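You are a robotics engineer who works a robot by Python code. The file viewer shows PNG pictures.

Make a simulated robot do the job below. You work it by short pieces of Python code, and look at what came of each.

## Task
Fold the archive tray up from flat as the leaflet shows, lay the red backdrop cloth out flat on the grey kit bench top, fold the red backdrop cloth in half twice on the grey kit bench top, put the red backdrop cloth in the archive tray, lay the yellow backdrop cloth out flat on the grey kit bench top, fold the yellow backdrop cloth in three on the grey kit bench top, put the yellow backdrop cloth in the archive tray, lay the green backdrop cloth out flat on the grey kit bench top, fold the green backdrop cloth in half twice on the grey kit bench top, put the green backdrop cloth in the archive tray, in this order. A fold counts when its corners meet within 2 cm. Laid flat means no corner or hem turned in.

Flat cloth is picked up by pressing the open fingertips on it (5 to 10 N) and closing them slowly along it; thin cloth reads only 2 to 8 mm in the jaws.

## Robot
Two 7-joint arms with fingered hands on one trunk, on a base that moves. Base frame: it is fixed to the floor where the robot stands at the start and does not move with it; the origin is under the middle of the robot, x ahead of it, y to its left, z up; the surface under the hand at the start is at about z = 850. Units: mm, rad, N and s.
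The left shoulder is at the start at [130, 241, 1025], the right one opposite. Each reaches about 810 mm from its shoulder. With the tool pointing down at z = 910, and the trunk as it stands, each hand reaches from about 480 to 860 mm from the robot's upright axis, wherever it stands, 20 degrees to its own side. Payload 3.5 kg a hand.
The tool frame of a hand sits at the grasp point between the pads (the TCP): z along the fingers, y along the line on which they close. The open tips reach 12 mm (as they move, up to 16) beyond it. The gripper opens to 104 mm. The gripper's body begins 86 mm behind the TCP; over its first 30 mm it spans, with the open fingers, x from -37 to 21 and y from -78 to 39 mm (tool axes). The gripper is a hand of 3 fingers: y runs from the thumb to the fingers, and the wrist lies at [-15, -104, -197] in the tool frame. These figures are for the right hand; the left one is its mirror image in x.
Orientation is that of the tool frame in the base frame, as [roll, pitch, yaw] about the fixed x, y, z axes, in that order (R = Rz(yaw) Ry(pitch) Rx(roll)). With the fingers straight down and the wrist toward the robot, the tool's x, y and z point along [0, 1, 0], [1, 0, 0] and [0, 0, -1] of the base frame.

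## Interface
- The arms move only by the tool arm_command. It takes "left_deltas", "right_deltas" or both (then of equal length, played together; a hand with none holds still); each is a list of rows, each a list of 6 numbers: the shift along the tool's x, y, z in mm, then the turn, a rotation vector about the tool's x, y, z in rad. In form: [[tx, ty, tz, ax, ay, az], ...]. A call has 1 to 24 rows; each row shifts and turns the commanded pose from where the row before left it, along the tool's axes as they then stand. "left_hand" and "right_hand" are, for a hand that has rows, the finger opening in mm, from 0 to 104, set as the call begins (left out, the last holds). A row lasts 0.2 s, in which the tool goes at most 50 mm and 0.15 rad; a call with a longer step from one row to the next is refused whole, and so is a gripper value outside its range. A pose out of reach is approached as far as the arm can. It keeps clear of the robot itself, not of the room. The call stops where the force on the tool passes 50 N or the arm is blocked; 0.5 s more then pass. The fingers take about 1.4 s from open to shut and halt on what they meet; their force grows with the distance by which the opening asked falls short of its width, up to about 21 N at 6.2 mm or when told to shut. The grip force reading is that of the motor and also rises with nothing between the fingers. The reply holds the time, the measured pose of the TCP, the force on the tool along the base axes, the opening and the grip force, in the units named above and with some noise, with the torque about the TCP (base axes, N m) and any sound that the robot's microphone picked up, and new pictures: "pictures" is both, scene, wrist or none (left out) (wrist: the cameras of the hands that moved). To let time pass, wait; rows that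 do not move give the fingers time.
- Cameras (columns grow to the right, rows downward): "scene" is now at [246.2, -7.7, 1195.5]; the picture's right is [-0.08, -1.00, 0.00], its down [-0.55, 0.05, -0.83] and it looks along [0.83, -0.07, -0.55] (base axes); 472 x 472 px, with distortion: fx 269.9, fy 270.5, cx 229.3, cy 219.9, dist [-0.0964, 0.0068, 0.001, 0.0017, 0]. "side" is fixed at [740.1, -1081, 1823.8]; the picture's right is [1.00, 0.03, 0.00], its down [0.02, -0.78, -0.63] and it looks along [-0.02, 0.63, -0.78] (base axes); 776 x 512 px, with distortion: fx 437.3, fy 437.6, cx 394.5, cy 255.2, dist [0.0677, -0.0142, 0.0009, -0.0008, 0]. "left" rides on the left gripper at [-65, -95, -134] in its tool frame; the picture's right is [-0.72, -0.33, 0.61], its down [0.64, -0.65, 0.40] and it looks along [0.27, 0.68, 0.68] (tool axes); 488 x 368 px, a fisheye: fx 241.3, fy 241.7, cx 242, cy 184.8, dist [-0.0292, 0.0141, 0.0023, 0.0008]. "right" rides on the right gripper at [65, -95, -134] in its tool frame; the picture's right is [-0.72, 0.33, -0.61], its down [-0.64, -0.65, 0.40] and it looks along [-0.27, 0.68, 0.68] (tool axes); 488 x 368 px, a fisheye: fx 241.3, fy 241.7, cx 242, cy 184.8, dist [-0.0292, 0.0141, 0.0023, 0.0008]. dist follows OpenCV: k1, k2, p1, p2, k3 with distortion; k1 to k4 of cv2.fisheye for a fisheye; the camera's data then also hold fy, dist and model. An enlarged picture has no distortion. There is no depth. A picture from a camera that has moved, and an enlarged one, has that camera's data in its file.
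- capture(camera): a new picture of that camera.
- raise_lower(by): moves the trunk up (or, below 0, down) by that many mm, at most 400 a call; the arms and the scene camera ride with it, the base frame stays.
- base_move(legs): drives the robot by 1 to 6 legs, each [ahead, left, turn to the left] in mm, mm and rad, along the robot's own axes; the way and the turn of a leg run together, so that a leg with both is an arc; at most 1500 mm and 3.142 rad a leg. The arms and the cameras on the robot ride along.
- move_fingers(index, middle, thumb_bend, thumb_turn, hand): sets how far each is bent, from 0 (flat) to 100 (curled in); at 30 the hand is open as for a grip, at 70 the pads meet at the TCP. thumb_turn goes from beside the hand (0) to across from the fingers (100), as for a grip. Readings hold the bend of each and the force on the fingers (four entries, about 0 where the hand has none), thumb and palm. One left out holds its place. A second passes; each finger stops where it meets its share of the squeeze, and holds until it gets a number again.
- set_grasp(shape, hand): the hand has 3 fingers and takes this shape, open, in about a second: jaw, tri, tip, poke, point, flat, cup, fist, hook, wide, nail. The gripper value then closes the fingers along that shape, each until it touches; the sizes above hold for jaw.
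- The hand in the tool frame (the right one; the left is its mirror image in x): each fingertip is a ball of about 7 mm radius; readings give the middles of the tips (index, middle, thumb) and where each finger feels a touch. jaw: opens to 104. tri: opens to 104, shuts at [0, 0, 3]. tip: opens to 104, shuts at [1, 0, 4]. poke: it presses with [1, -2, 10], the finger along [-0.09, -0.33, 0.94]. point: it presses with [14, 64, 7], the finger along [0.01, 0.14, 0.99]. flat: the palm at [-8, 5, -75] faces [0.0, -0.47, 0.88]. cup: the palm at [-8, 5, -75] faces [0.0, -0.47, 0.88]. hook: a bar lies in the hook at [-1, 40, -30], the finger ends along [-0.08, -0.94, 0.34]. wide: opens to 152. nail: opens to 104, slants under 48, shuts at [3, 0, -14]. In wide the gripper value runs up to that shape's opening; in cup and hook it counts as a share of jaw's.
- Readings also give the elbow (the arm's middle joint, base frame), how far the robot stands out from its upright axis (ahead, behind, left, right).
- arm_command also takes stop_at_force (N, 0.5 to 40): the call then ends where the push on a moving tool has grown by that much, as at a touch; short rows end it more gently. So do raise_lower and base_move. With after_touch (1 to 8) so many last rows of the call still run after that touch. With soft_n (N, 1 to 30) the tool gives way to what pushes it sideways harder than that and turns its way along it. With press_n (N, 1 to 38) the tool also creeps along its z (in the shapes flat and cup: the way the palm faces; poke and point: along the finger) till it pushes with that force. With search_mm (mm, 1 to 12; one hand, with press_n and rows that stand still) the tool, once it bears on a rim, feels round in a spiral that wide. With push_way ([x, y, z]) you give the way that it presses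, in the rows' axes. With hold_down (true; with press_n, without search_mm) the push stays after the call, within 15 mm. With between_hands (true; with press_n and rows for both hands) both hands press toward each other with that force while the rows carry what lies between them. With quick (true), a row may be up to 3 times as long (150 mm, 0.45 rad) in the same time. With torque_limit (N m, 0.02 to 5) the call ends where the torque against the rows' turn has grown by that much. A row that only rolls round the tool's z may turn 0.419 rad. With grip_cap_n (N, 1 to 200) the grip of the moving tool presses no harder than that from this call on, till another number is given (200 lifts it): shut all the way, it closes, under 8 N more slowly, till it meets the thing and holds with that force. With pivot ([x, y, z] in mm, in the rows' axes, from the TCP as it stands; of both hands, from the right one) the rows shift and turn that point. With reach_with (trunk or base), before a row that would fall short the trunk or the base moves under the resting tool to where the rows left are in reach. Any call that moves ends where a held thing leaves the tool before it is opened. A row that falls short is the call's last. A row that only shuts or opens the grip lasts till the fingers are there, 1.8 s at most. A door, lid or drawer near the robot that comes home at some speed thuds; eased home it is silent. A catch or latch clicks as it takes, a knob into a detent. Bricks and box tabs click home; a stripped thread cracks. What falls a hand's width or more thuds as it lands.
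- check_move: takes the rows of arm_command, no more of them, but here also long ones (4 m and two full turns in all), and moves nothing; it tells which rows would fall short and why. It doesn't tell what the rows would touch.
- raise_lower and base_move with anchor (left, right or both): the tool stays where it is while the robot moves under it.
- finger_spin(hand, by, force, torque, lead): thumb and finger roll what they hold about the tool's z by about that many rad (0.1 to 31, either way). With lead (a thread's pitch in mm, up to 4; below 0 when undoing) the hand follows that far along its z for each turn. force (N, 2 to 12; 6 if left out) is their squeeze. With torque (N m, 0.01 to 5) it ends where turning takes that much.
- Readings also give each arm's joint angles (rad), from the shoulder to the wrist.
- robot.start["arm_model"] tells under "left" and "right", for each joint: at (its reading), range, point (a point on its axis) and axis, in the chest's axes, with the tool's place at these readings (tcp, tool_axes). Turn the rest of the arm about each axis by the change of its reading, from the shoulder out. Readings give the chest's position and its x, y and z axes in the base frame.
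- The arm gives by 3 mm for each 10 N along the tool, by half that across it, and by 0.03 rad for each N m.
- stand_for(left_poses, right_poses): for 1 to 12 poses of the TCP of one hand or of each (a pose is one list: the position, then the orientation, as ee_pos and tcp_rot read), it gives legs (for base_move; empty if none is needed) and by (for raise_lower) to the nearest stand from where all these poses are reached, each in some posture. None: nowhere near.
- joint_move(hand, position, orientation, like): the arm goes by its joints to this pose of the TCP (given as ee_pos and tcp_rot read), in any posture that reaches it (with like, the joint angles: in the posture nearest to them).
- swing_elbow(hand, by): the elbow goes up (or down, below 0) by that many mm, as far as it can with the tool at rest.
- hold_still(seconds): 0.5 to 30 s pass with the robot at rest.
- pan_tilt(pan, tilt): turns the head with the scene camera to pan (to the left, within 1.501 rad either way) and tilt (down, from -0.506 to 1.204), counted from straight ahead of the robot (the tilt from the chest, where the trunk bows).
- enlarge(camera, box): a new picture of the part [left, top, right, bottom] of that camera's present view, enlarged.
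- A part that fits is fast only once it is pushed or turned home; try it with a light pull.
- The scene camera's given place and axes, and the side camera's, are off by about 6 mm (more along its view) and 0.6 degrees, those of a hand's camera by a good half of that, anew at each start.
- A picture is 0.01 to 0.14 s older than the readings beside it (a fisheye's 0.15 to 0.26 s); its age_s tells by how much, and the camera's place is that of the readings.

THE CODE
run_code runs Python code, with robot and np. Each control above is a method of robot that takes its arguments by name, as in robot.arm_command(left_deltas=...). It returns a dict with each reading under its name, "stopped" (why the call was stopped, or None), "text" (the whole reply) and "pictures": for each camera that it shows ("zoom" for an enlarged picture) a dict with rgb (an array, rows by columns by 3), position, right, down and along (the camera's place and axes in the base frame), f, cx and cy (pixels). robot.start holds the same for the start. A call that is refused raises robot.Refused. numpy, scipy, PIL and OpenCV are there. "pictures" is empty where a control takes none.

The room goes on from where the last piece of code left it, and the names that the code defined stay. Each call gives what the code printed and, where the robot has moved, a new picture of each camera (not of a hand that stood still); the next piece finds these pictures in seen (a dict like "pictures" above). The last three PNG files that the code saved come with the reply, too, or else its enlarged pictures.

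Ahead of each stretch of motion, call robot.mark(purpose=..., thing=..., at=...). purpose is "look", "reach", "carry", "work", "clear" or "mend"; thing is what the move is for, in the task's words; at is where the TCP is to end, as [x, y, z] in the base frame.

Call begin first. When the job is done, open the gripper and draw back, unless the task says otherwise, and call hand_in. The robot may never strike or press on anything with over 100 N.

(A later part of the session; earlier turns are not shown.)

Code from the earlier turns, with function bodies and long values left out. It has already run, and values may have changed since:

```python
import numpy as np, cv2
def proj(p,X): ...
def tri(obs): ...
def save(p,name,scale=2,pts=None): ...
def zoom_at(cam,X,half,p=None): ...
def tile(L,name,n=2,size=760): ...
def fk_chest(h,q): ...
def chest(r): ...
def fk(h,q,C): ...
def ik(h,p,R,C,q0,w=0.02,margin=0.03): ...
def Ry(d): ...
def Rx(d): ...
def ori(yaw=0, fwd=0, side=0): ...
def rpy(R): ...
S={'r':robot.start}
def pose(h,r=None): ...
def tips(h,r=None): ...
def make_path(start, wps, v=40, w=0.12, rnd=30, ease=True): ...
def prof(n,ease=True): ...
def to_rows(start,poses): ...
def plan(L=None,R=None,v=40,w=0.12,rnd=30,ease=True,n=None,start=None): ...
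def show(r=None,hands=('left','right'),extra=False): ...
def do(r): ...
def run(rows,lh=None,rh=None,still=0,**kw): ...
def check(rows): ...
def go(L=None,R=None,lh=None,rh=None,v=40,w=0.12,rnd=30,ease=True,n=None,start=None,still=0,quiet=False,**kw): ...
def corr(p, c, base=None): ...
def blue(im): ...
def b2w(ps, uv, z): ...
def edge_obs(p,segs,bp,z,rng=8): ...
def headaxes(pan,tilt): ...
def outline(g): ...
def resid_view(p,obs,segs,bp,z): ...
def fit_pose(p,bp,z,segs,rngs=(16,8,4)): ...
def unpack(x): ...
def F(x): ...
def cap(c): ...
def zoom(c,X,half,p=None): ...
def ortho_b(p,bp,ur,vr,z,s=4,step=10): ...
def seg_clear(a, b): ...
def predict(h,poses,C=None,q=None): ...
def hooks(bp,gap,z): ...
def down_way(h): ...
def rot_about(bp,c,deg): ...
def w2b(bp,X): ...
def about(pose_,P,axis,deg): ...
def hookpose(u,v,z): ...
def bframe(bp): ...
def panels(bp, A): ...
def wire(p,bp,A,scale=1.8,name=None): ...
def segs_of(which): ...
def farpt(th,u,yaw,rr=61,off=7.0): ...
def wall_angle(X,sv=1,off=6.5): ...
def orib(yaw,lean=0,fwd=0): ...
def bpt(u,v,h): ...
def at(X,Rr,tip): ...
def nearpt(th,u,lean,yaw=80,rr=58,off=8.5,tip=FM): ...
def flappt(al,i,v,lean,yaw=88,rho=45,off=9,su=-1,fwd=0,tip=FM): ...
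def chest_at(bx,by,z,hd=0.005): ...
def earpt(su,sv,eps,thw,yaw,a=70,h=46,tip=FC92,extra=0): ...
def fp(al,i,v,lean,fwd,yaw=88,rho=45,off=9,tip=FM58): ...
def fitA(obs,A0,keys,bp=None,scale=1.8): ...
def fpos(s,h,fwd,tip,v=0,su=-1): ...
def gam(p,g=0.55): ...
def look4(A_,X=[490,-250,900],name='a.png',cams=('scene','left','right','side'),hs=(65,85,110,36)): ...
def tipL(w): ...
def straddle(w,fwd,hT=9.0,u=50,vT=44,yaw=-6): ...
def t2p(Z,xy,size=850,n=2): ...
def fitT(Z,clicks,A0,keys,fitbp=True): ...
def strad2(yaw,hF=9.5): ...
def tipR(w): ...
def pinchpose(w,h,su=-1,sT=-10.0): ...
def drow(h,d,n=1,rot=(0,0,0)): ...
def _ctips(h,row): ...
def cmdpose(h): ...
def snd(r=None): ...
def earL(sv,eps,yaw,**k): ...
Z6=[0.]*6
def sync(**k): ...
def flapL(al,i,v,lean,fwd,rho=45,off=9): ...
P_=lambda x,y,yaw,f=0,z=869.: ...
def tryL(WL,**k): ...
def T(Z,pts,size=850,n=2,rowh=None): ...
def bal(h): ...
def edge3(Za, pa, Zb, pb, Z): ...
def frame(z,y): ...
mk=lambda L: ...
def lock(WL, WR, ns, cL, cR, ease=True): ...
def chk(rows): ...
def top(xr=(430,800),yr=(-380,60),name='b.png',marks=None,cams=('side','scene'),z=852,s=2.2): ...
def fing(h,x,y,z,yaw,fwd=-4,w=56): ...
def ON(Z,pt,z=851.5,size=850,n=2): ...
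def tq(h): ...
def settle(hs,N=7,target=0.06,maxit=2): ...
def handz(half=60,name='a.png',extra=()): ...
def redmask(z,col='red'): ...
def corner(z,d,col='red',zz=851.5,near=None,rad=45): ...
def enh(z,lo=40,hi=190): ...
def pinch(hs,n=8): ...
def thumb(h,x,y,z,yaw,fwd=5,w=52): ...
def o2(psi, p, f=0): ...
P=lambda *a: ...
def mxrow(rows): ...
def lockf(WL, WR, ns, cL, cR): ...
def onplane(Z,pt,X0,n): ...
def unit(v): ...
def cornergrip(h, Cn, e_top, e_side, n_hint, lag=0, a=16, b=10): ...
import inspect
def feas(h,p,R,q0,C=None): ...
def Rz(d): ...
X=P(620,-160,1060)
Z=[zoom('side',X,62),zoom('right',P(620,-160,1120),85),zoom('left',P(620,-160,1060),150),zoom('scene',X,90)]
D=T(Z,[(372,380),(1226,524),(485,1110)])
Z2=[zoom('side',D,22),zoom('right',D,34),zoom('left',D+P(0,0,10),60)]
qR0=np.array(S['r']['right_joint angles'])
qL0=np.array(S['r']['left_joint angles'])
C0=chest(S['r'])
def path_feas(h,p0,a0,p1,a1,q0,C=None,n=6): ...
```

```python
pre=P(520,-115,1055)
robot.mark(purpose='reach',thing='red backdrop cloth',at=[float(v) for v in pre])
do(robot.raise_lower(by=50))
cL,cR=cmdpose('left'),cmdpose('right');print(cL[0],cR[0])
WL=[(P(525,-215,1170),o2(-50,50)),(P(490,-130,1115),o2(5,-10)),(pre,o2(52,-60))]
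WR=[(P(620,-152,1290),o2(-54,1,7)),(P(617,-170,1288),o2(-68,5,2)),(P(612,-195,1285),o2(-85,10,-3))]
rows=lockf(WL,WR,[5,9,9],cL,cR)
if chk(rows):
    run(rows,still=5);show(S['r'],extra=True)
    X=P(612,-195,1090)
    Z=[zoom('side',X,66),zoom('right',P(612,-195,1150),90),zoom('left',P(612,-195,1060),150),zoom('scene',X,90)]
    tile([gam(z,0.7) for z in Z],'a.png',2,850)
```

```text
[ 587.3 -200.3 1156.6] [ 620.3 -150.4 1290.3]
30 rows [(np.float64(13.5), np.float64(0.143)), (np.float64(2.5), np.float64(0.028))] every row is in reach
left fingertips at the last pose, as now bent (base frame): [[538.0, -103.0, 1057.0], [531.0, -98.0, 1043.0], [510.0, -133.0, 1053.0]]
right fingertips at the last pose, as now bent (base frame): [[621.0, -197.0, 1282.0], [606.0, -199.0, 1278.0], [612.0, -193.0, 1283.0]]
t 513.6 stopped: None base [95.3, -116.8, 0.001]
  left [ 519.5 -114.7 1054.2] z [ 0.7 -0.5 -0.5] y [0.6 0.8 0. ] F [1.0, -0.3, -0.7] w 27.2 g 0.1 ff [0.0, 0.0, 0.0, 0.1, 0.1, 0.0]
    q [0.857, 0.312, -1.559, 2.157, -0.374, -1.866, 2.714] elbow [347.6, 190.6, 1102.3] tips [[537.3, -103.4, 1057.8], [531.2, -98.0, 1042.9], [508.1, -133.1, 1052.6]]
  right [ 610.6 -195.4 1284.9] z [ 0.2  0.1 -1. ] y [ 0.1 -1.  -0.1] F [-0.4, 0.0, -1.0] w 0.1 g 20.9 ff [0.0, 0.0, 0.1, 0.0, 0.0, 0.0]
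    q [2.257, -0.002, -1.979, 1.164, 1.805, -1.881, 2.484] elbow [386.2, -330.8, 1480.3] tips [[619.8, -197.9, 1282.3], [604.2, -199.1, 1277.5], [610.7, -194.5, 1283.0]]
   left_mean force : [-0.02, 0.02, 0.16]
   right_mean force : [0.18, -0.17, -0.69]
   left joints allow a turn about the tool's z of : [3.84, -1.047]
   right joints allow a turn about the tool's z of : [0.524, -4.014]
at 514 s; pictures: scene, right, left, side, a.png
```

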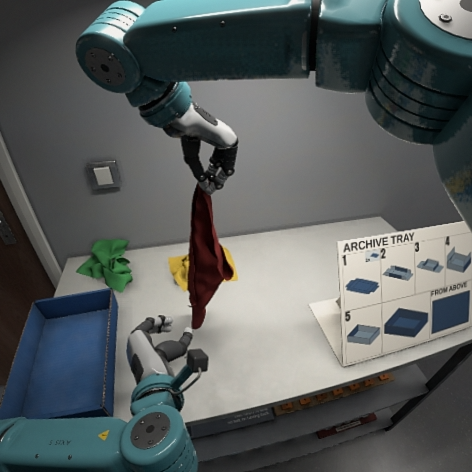

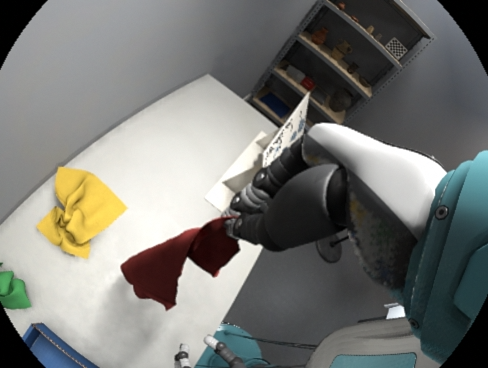

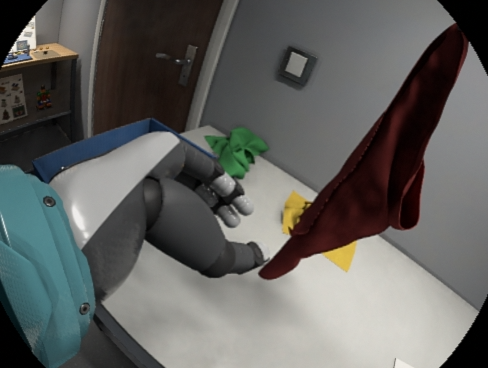

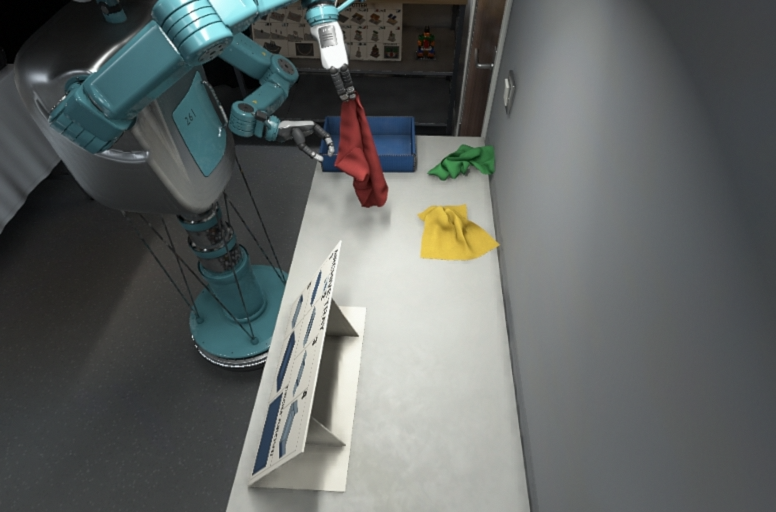

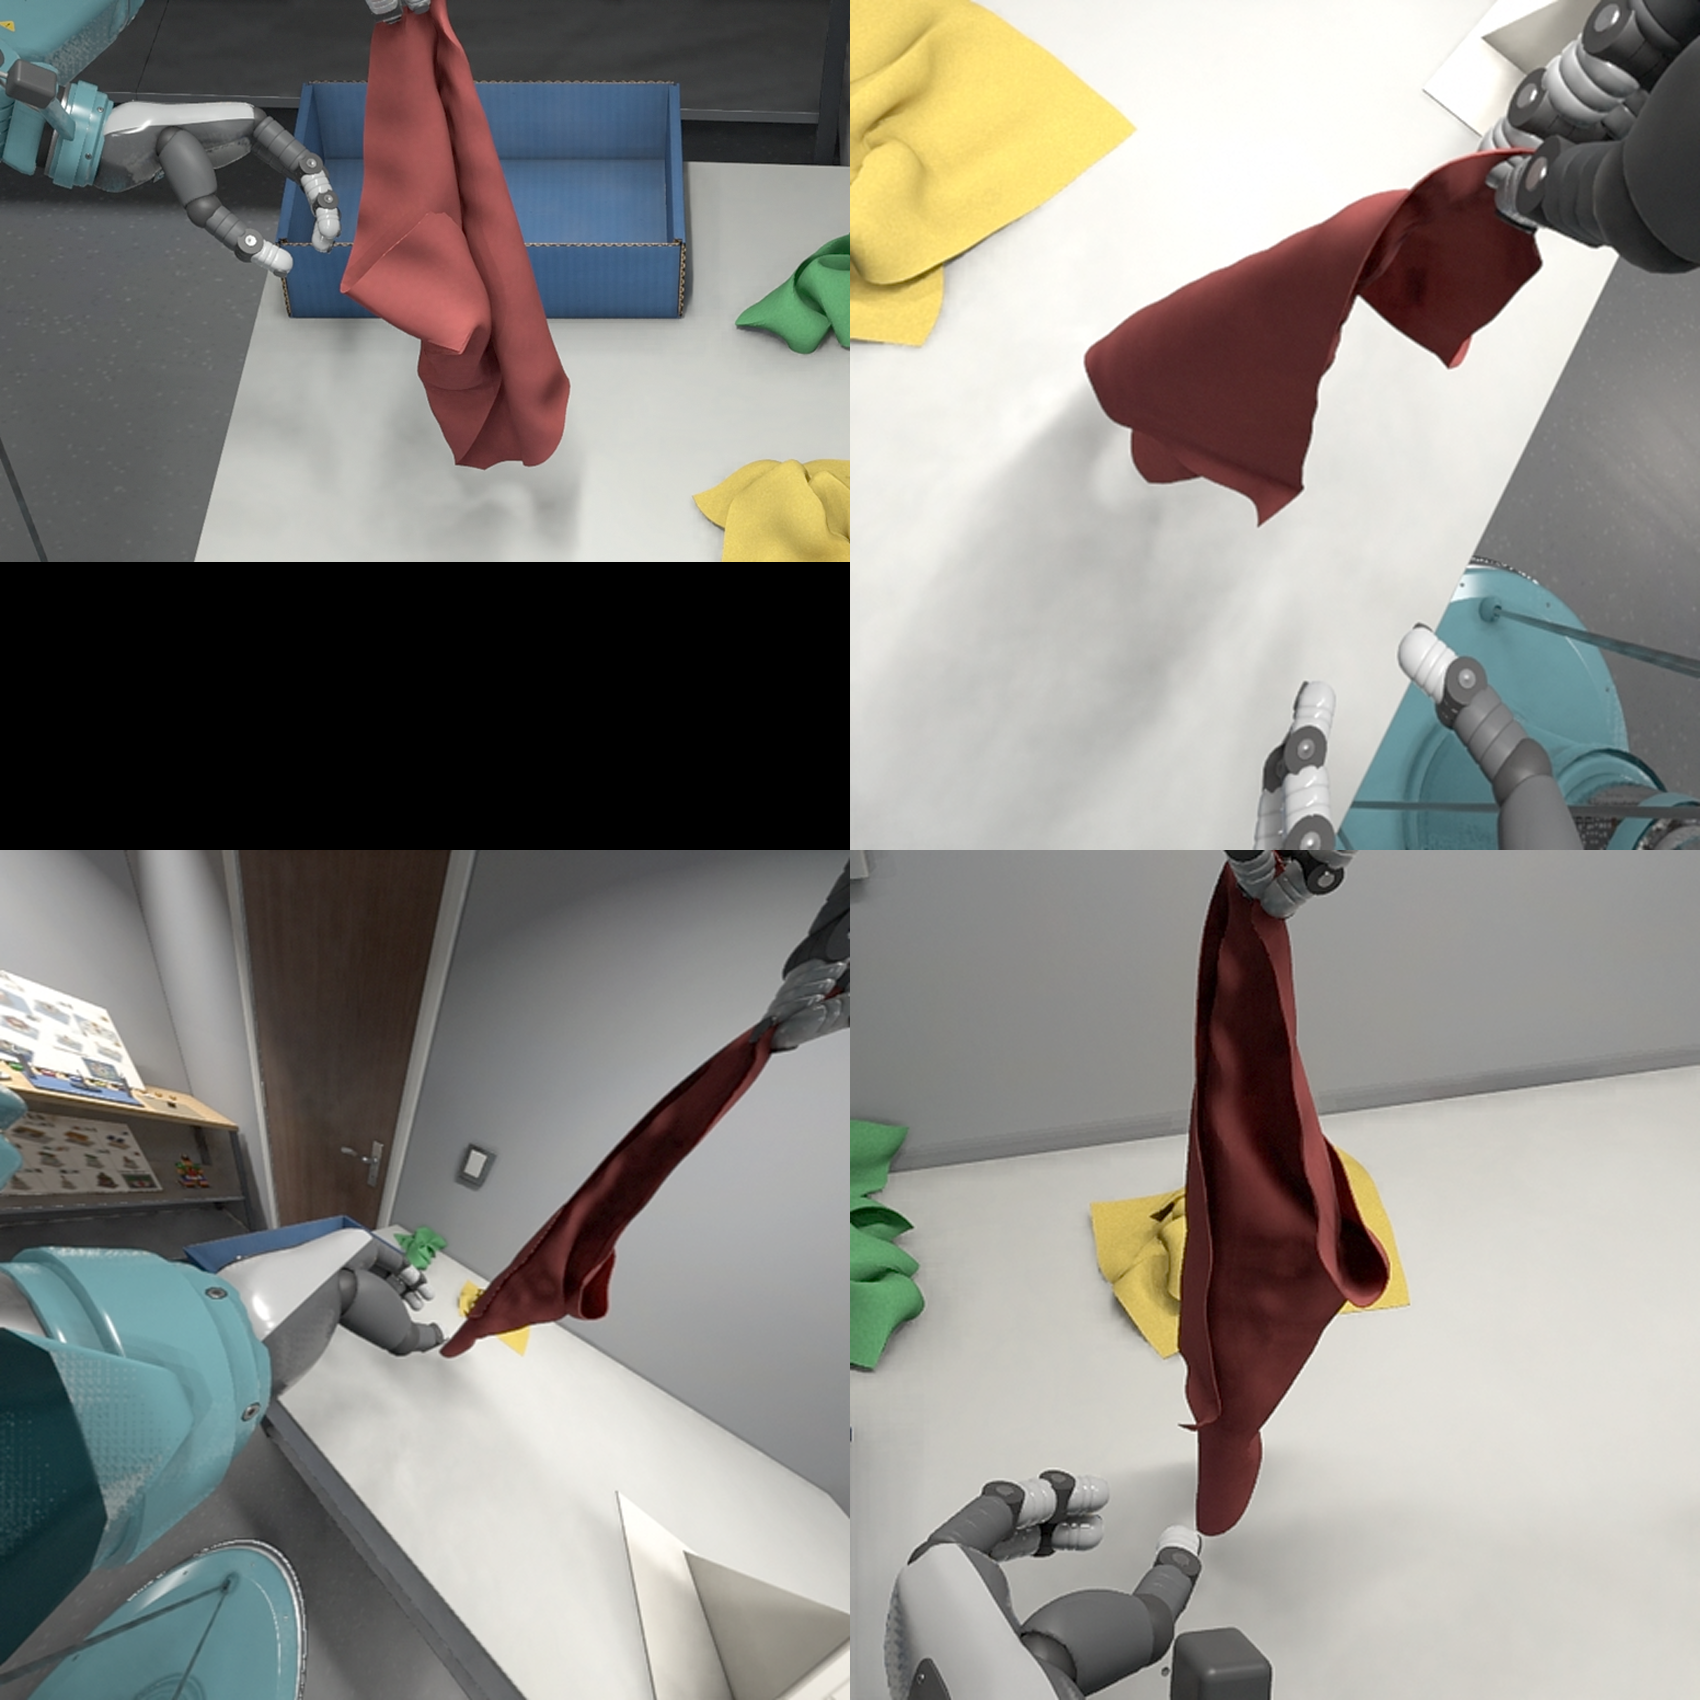

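```python
D=T(Z,[(1259,526),(1178,1425)])
Z2=[zoom('side',P(628,-215,1140),24),zoom('scene',P(615,-215,1140),32),zoom('right',P(615,-210,1140),34),zoom('left',P(615,-215,1140),40)]
tile([gam(z,0.6) for z in Z2],'b.png',2,850)
Z3=[zoom('side',D,24),zoom('scene',D,24),zoom('right',D,30),zoom('left',D,36)]
tile([gam(z,0.6) for z in Z3],'a.png',2,850)
```

```text
[ 586.  -141.2 1028.8] [1.3 1.3] [[561.3, -160.1], [726.5, -140.5]]
at 514 s; pictures: b.png, a.png
```

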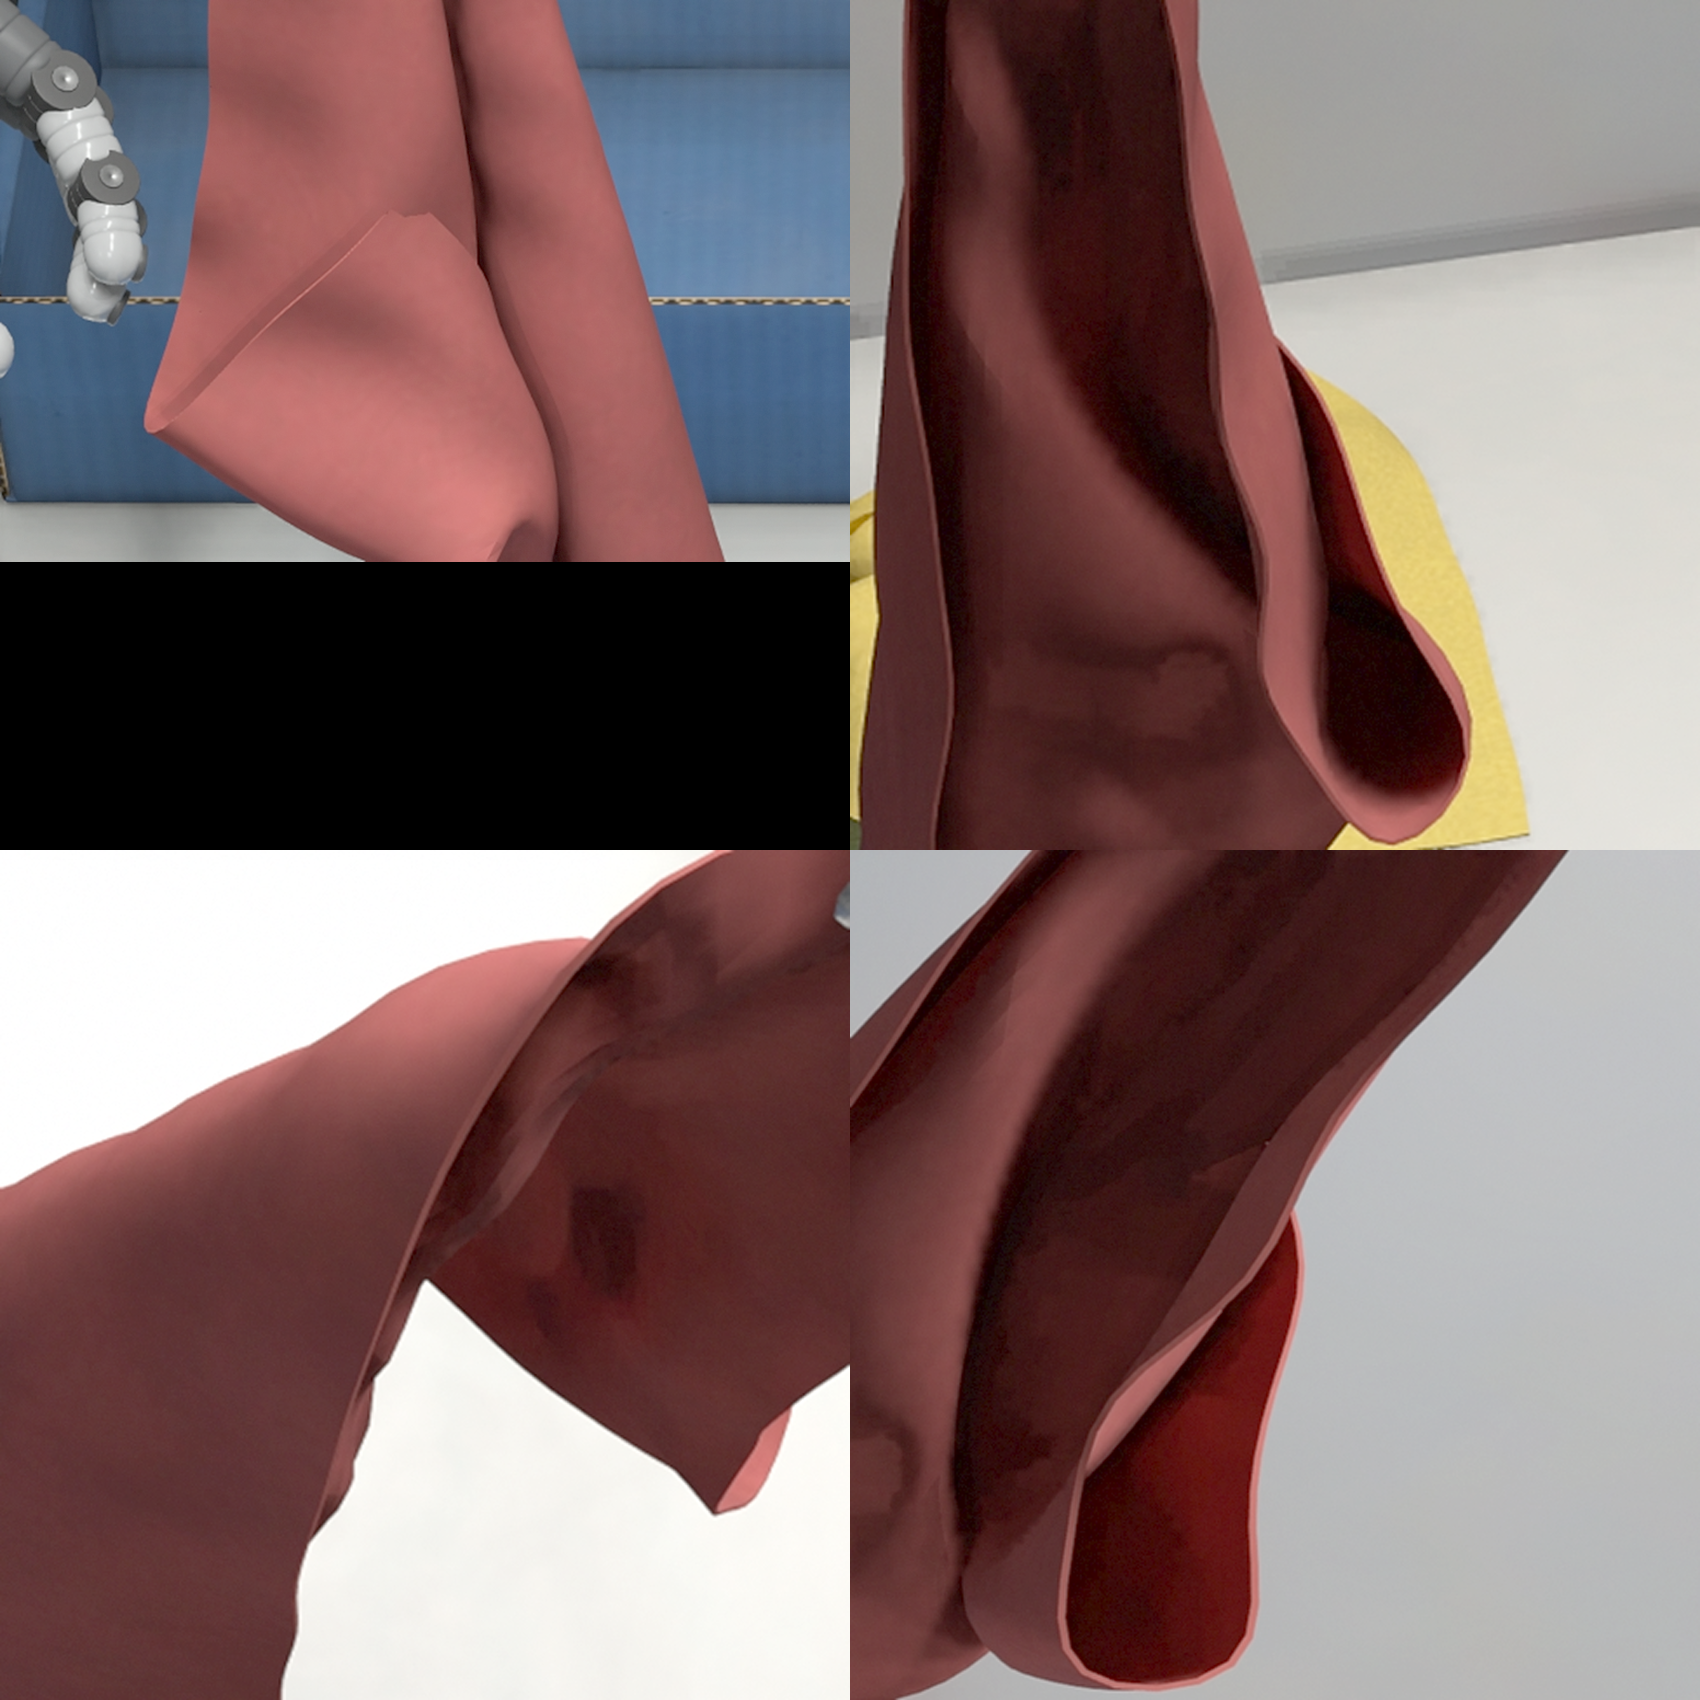

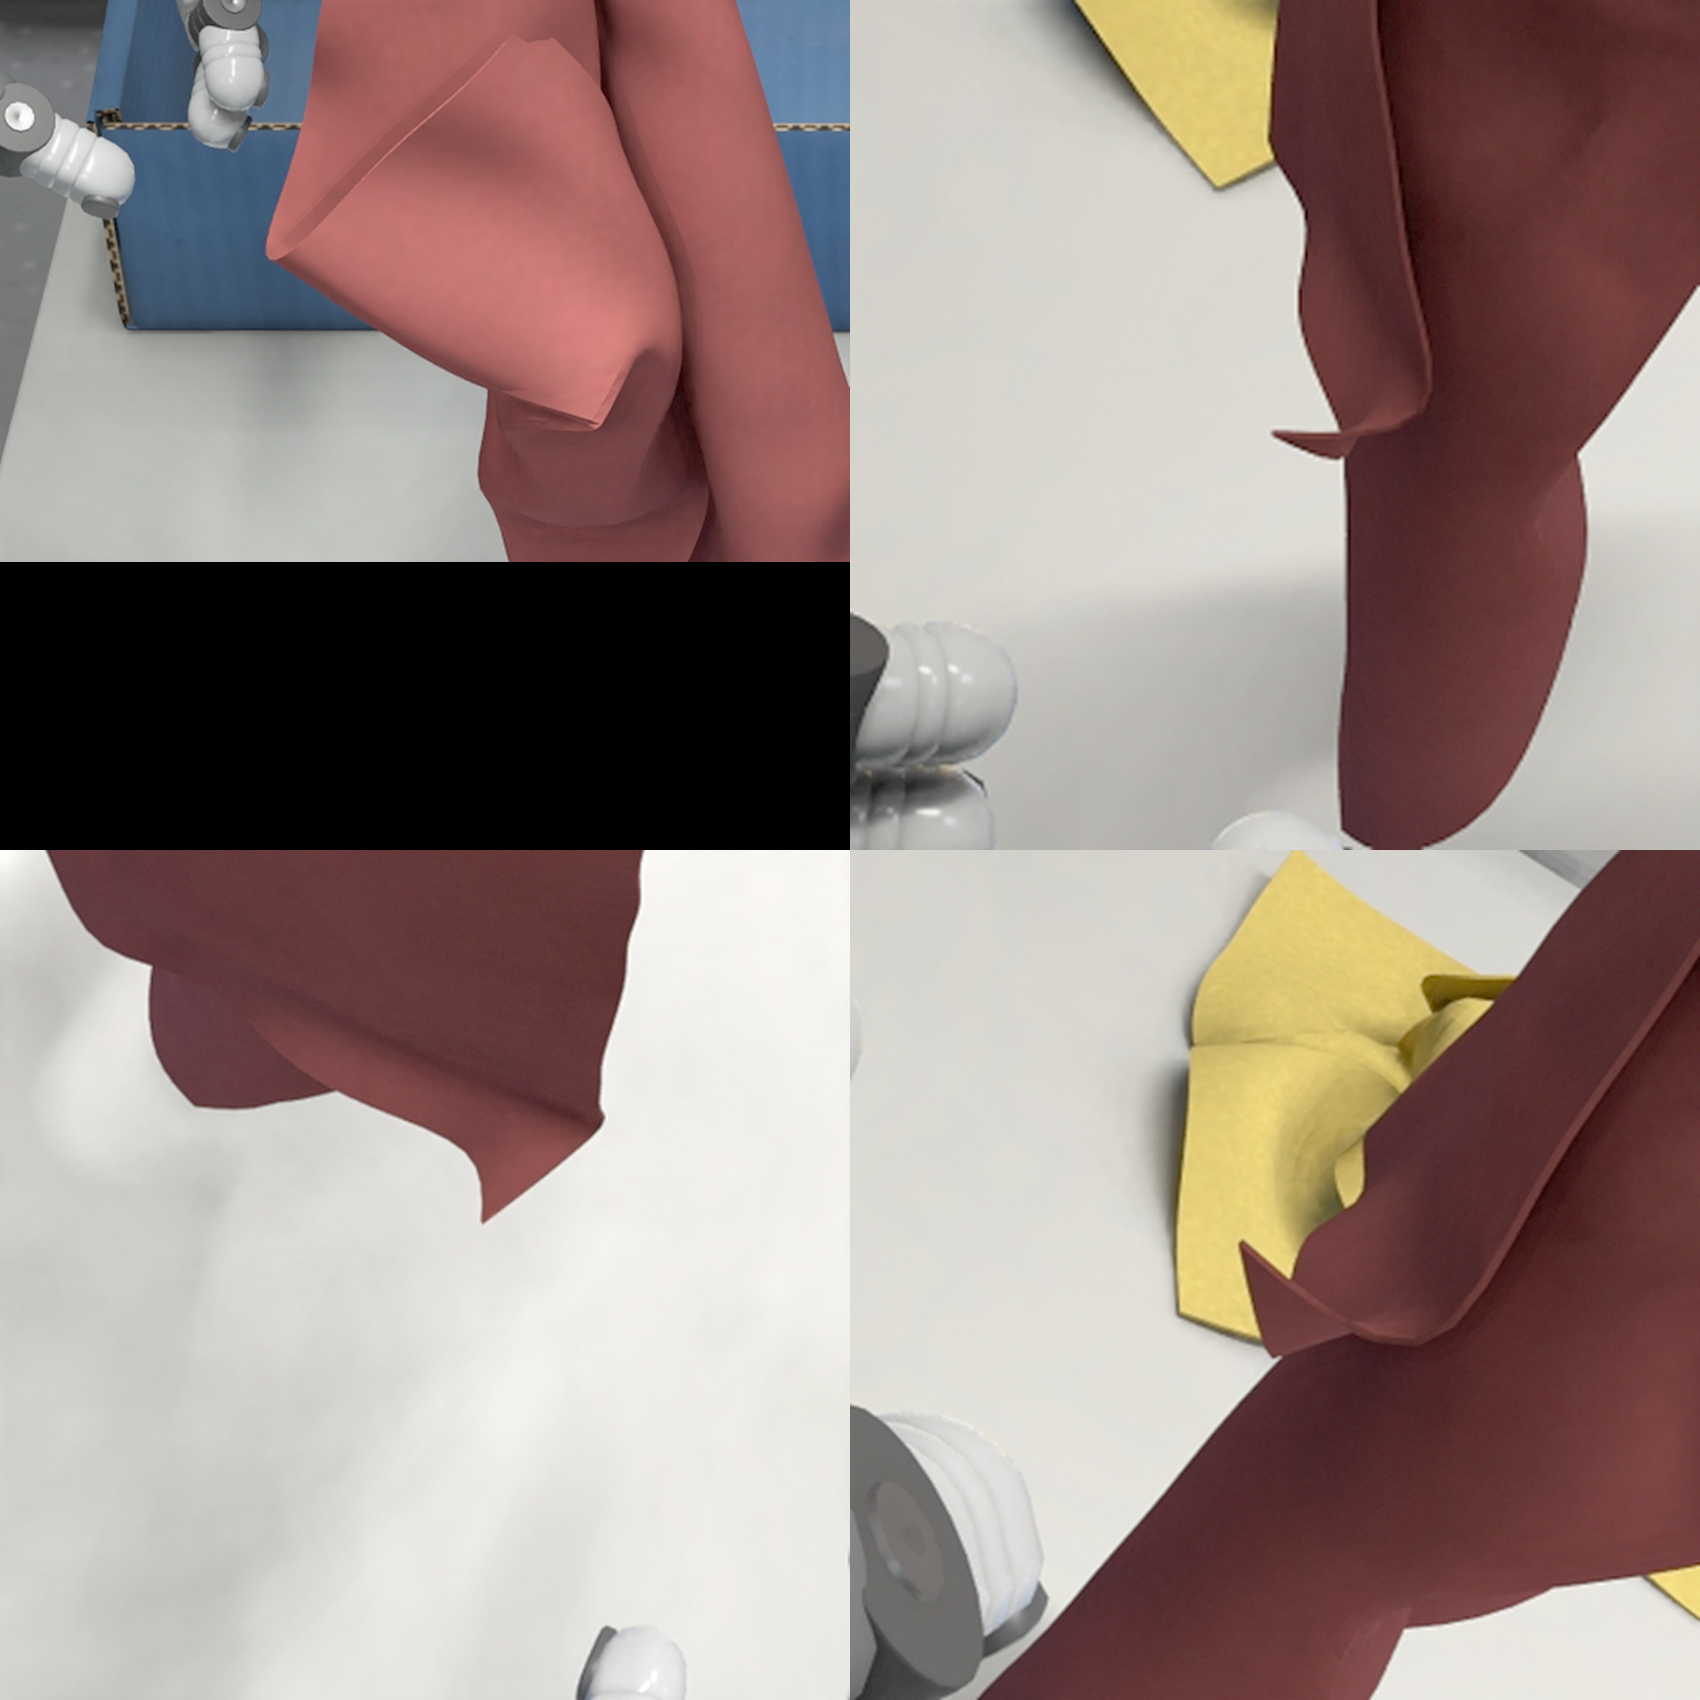

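```python
D=T(Z3,[(1272,433),(483,1222),(1241,1242)])
print('B-D edge')
E1=edge3(Z3,[(540,1175),(590,1133),(604,1115),(601,1060),(625,975)],Z3,[(1241,1242),(1290,1285),(1360,1331),(1420,1343),(1455,1322),(1490,1275),(1560,1160),(1690,960)],Z3)
print('D-C edge')
E2=edge3(Z3,[(481,1190),(470,1156),(430,1130),(340,1092)],Z3,[(1241,1242),(1258,1300),(1275,1356),(1295,1275),(1320,1225),(1362,1190)],Z3)
E2=edge3(Z3,[(481,1190),(470,1156),(430,1130),(340,1092)],Z3,[(1272,433),(1310,452),(1342,457),(1335,420),(1305,350),(1298,290),(1306,220)],Z3)
```

```text
[ 586.1 -140.6 1028.7] [0.5 1.5 1. ] [[726.8, -140.7], [561.4, -159.4], [809.4, -138.8]]
B-D edge
[ 582.7 -151.5 1030.3] 0.1
[ 581.2 -158.4 1041.9] 0.0
[ 585.6 -157.  1072. ] 0.0
[ 591.  -159.6 1075.7] 2.4
[ 594.8 -165.2 1074.9] 7.9
D-C edge
[ 589.9 -144.9 1033.2] 0.0
[ 594.6 -146.9 1035. ] 0.7
[ 601.7 -147.2 1029.9] 0.8
[ 616.4 -146.7 1018.5] 0.0
[ 588.2 -146.3 1020.1] 0.0
[ 596.  -146.3 1046.4] 0.0
[ 602.9 -146.8 1040.9] 0.0
[ 616.5 -146.4 1020.3] 0.0
at 514 s; pictures: none, as the robot has not moved
```

```python
Bd=T(Z3,[(1428,400),(604,1115),(1445,1332)])
K=T(Z3,[(1342,457),(470,1156),(1275,1356)])
K2=T(Z3,[(1270,145),(100,940),(1365,1135)])
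E1=edge3(Z3,[(1420,300),(1400,170),(1382,40)],Z3,[(1455,1322),(1490,1275),(1560,1160),(1690,960)],Z3)
E1=edge3(Z3,[(601,1060),(625,975),(641,880)],Z3,[(1455,1322),(1490,1275),(1560,1160),(1690,960)],Z3)
qL0=np.array(S['r']['left_joint angles']);C0=chest(S['r'])
def frame(z,y):
    z=unit(z);y=unit(np.array(y,float)-z*(np.array(y,float)@z));return np.c_[np.cross(y,z),y,z]
for z_,y_ in [((.9,0,-.4),(0.3,.7,.6)),((.9,-.15,-.4),(0.4,.7,.6)),((.85,-.2,-.5),(0.4,.8,.5))]:
    Rr=frame(z_,y_);q,ep,er,m,j=feas('left',P(592,-155,1033),Rr,qL0);print(np.round(Rr.T,2).tolist(),round(ep,1),round(er,3),np.round(q,2))
```

```text
[ 580.  -159.6 1037.6] [1.3 2.6 1.4] [[727.2, -166.7], [550.6, -190.4], [821.9, -181.1]]
[ 592.  -148.7 1014.5] [0.7 1.3 0.6] [[719.3, -151.3], [572.4, -168.5], [786.2, -155.7]]
[ 663.4 -146.   991.8] [0.8 2.  1.3] [[788.0, -147.3], [670.4, -162.6], [864.0, -148.0]]
[ 594.5 -159.5 1037.1] 0.0
[ 605.1 -159.3 1048.4] 0.0
[ 617.9 -159.6 1057.2] 0.0
[ 591.  -159.6 1075.7] 2.4
[ 594.8 -165.2 1074.9] 7.9
[ 600.5 -171.4 1073.6] 13.8
[[-0.29, 0.69, -0.66], [0.28, 0.72, 0.63], [0.91, 0.0, -0.41]] 0.0 0.0 [ 0.9 -0.1 -1.7  1.3 -0.7 -2.   2.5]
[[-0.19, 0.7, -0.69], [0.38, 0.7, 0.6], [0.9, -0.15, -0.4]] 0.0 0.0 [ 1.  -0.1 -1.8  1.4 -0.6 -1.9  2.6]
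[[-0.29, 0.61, -0.74], [0.45, 0.77, 0.46], [0.84, -0.2, -0.5]] 0.0 0.0 [ 1.  -0.  -1.7  1.5 -0.5 -1.9  2.6]
at 514 s; pictures: none, as the robot has not moved
```

```python
RL=frame((0.80,-0.27,-0.52),(0.52,0.71,0.46));tg=P(587.5,-156,1028.5)
cL=cmdpose('left')
rows=lockf([(tg-38*RL[:,2],RL),(tg,RL)],None,[6,4],cL,None)
if chk(rows):
    robot.mark(purpose='reach',thing='red backdrop cloth',at=[float(v) for v in tg])
    run(rows,lh=31,still=2);show(S['r'],extra=True)
    Z=[zoom('scene',tg,24),zoom('right',tg,30),zoom('left',tg,46),zoom('side',tg,24)]
    tile([gam(z,0.6) for z in Z],'a.png',2,850)
```

```text
10 rows [(np.float64(10.6), np.float64(0.126))] every row is in reach
left fingertips at the last pose, as now bent (base frame): [[603.0, -147.0, 1040.0], [599.0, -136.0, 1028.0], [579.0, -172.0, 1017.0]]
t 516.9 stopped: None base [95.3, -116.8, 0.001]
  left [ 587.8 -156.1 1030.4] z [ 0.8 -0.3 -0.5] y [0.5 0.7 0.5] F [-0.4, 0.2, -0.6] w 31.2 g 0.2 ff [0.0, 0.0, 0.1, 0.1, 0.0, 0.0]
    q [0.742, 0.047, -1.464, 1.618, -0.747, -1.707, 2.335] elbow [325.9, 108.9, 1077.1] tips [[604.1, -145.2, 1042.5], [599.8, -134.5, 1029.7], [577.5, -173.6, 1018.1]]
  right [ 610.4 -195.8 1285.3] z [ 0.2  0.1 -1. ] y [ 0.1 -1.  -0.1] F [0.4, 0.3, 0.7] w 0.1 g 20.7 ff [0.0, 0.0, 0.0, 0.0, 0.0, 0.1]
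    q [2.257, 0.0, -1.979, 1.166, 1.805, -1.881, 2.485] elbow [385.9, -331.9, 1483.5] tips [[619.6, -198.3, 1282.7], [604.0, -199.5, 1277.9], [610.5, -194.9, 1283.4]]
   left_mean force : [0.23, -0.01, -0.09]
   right_mean force : [-0.07, 0.16, -0.45]
   left joints allow a turn about the tool's z of : [3.316, -0.873]
at 517 s; pictures: scene, left, side, a.png
```

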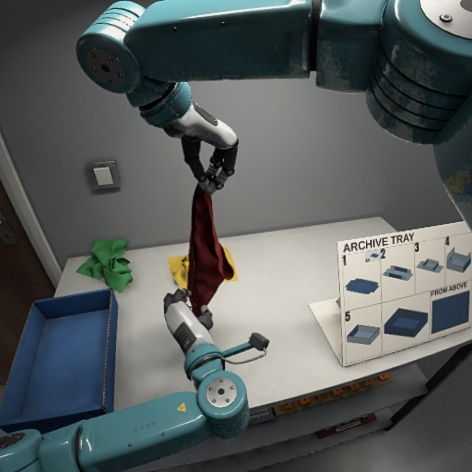

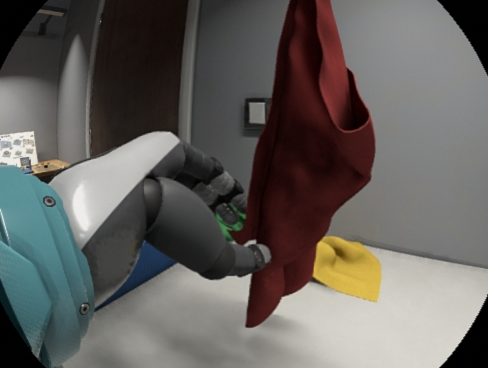

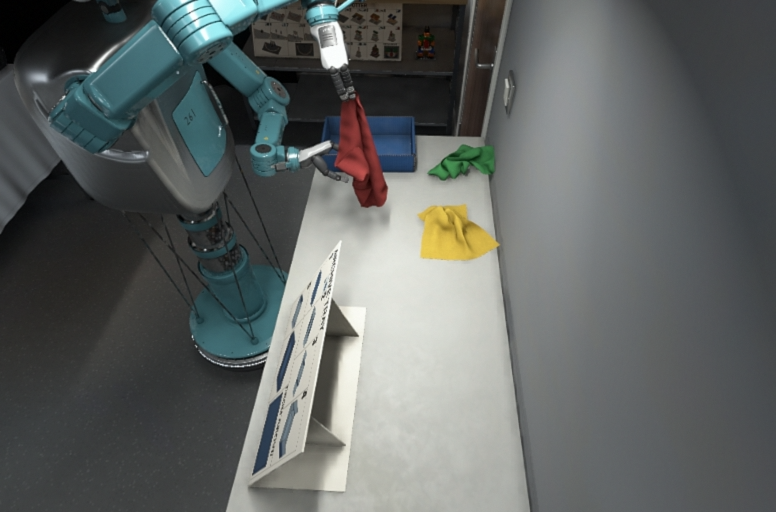

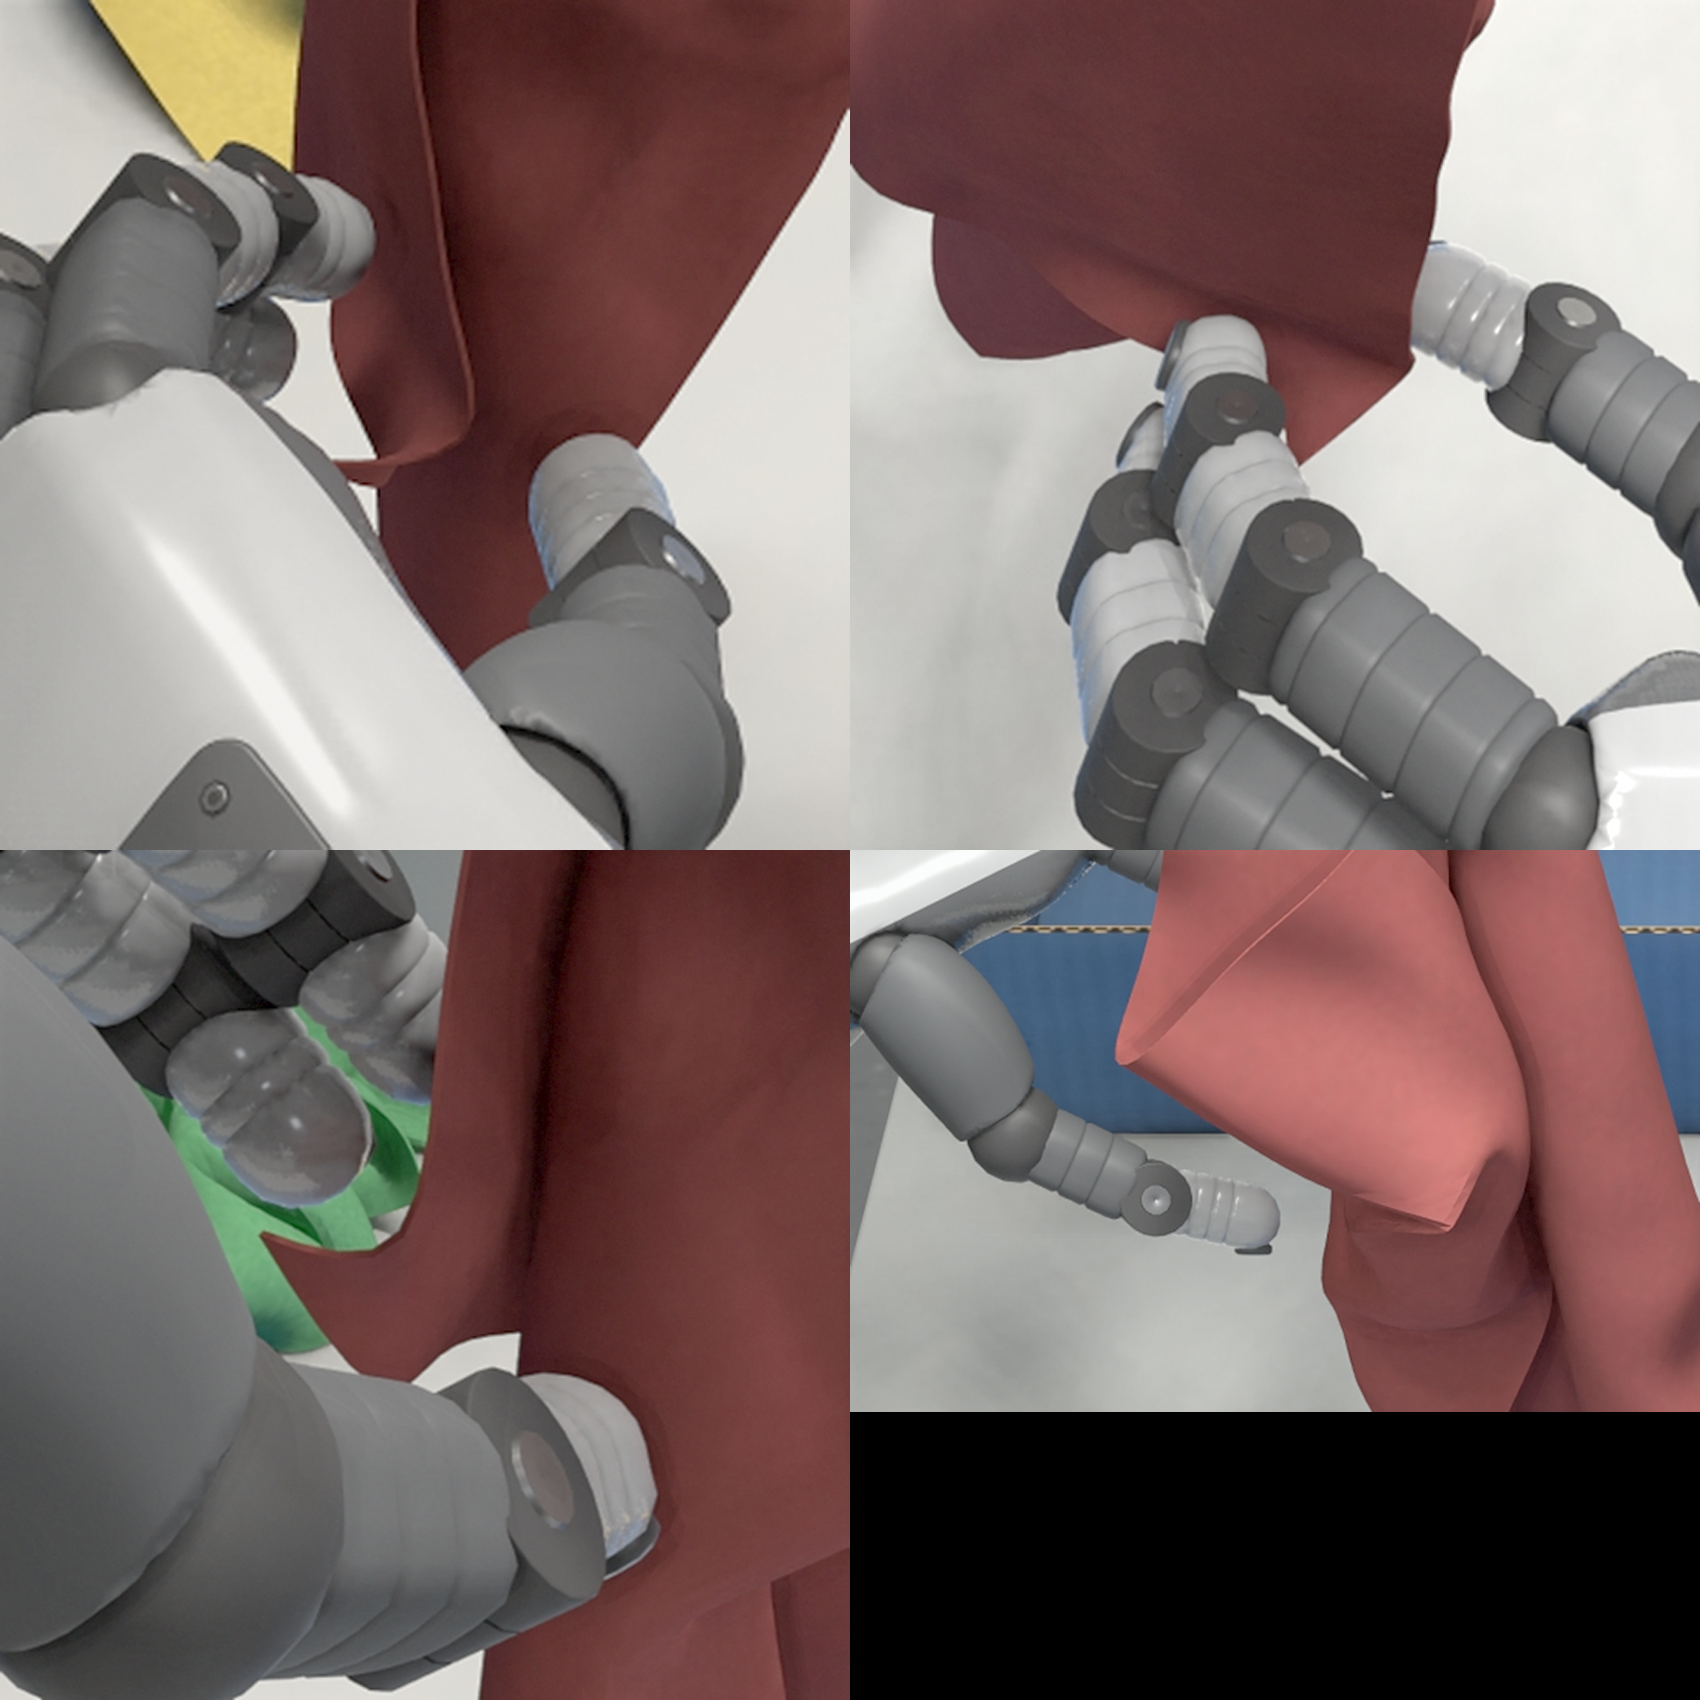

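```python
do(robot.arm_command(left_deltas=[[0,0.7,0.7,0,0,0],[0,0.7,0.7,0,0,0],Z6],left_hand=0,grip_cap_n=200));show(S['r'],hands=('left',),extra=True)
tg=pose('left')[0]
Z=[zoom('scene',tg,24),zoom('right',tg,30),zoom('left',tg,46),zoom('side',tg,24)]
tile([gam(z,0.6) for z in Z],'a.png',2,850)
```

```text
t 518.9 stopped: None base [95.3, -116.8, 0.001]
  left [ 590.6 -156.4 1029.3] z [ 0.8 -0.3 -0.5] y [0.5 0.7 0.5] F [0.3, -0.1, 0.0] w 0.1 g 21.3 ff [0.0, 0.0, 0.0, 0.0, 0.1, 0.1]
    q [0.742, 0.051, -1.463, 1.614, -0.745, -1.703, 2.339] elbow [323.8, 111.0, 1075.0] tips [[599.3, -159.1, 1033.7], [592.5, -150.0, 1018.7], [589.2, -163.8, 1023.7]]
   left joints allow a turn about the tool's z of : [3.316, -0.873]
at 524 s; pictures: scene, left, side, a.png
```

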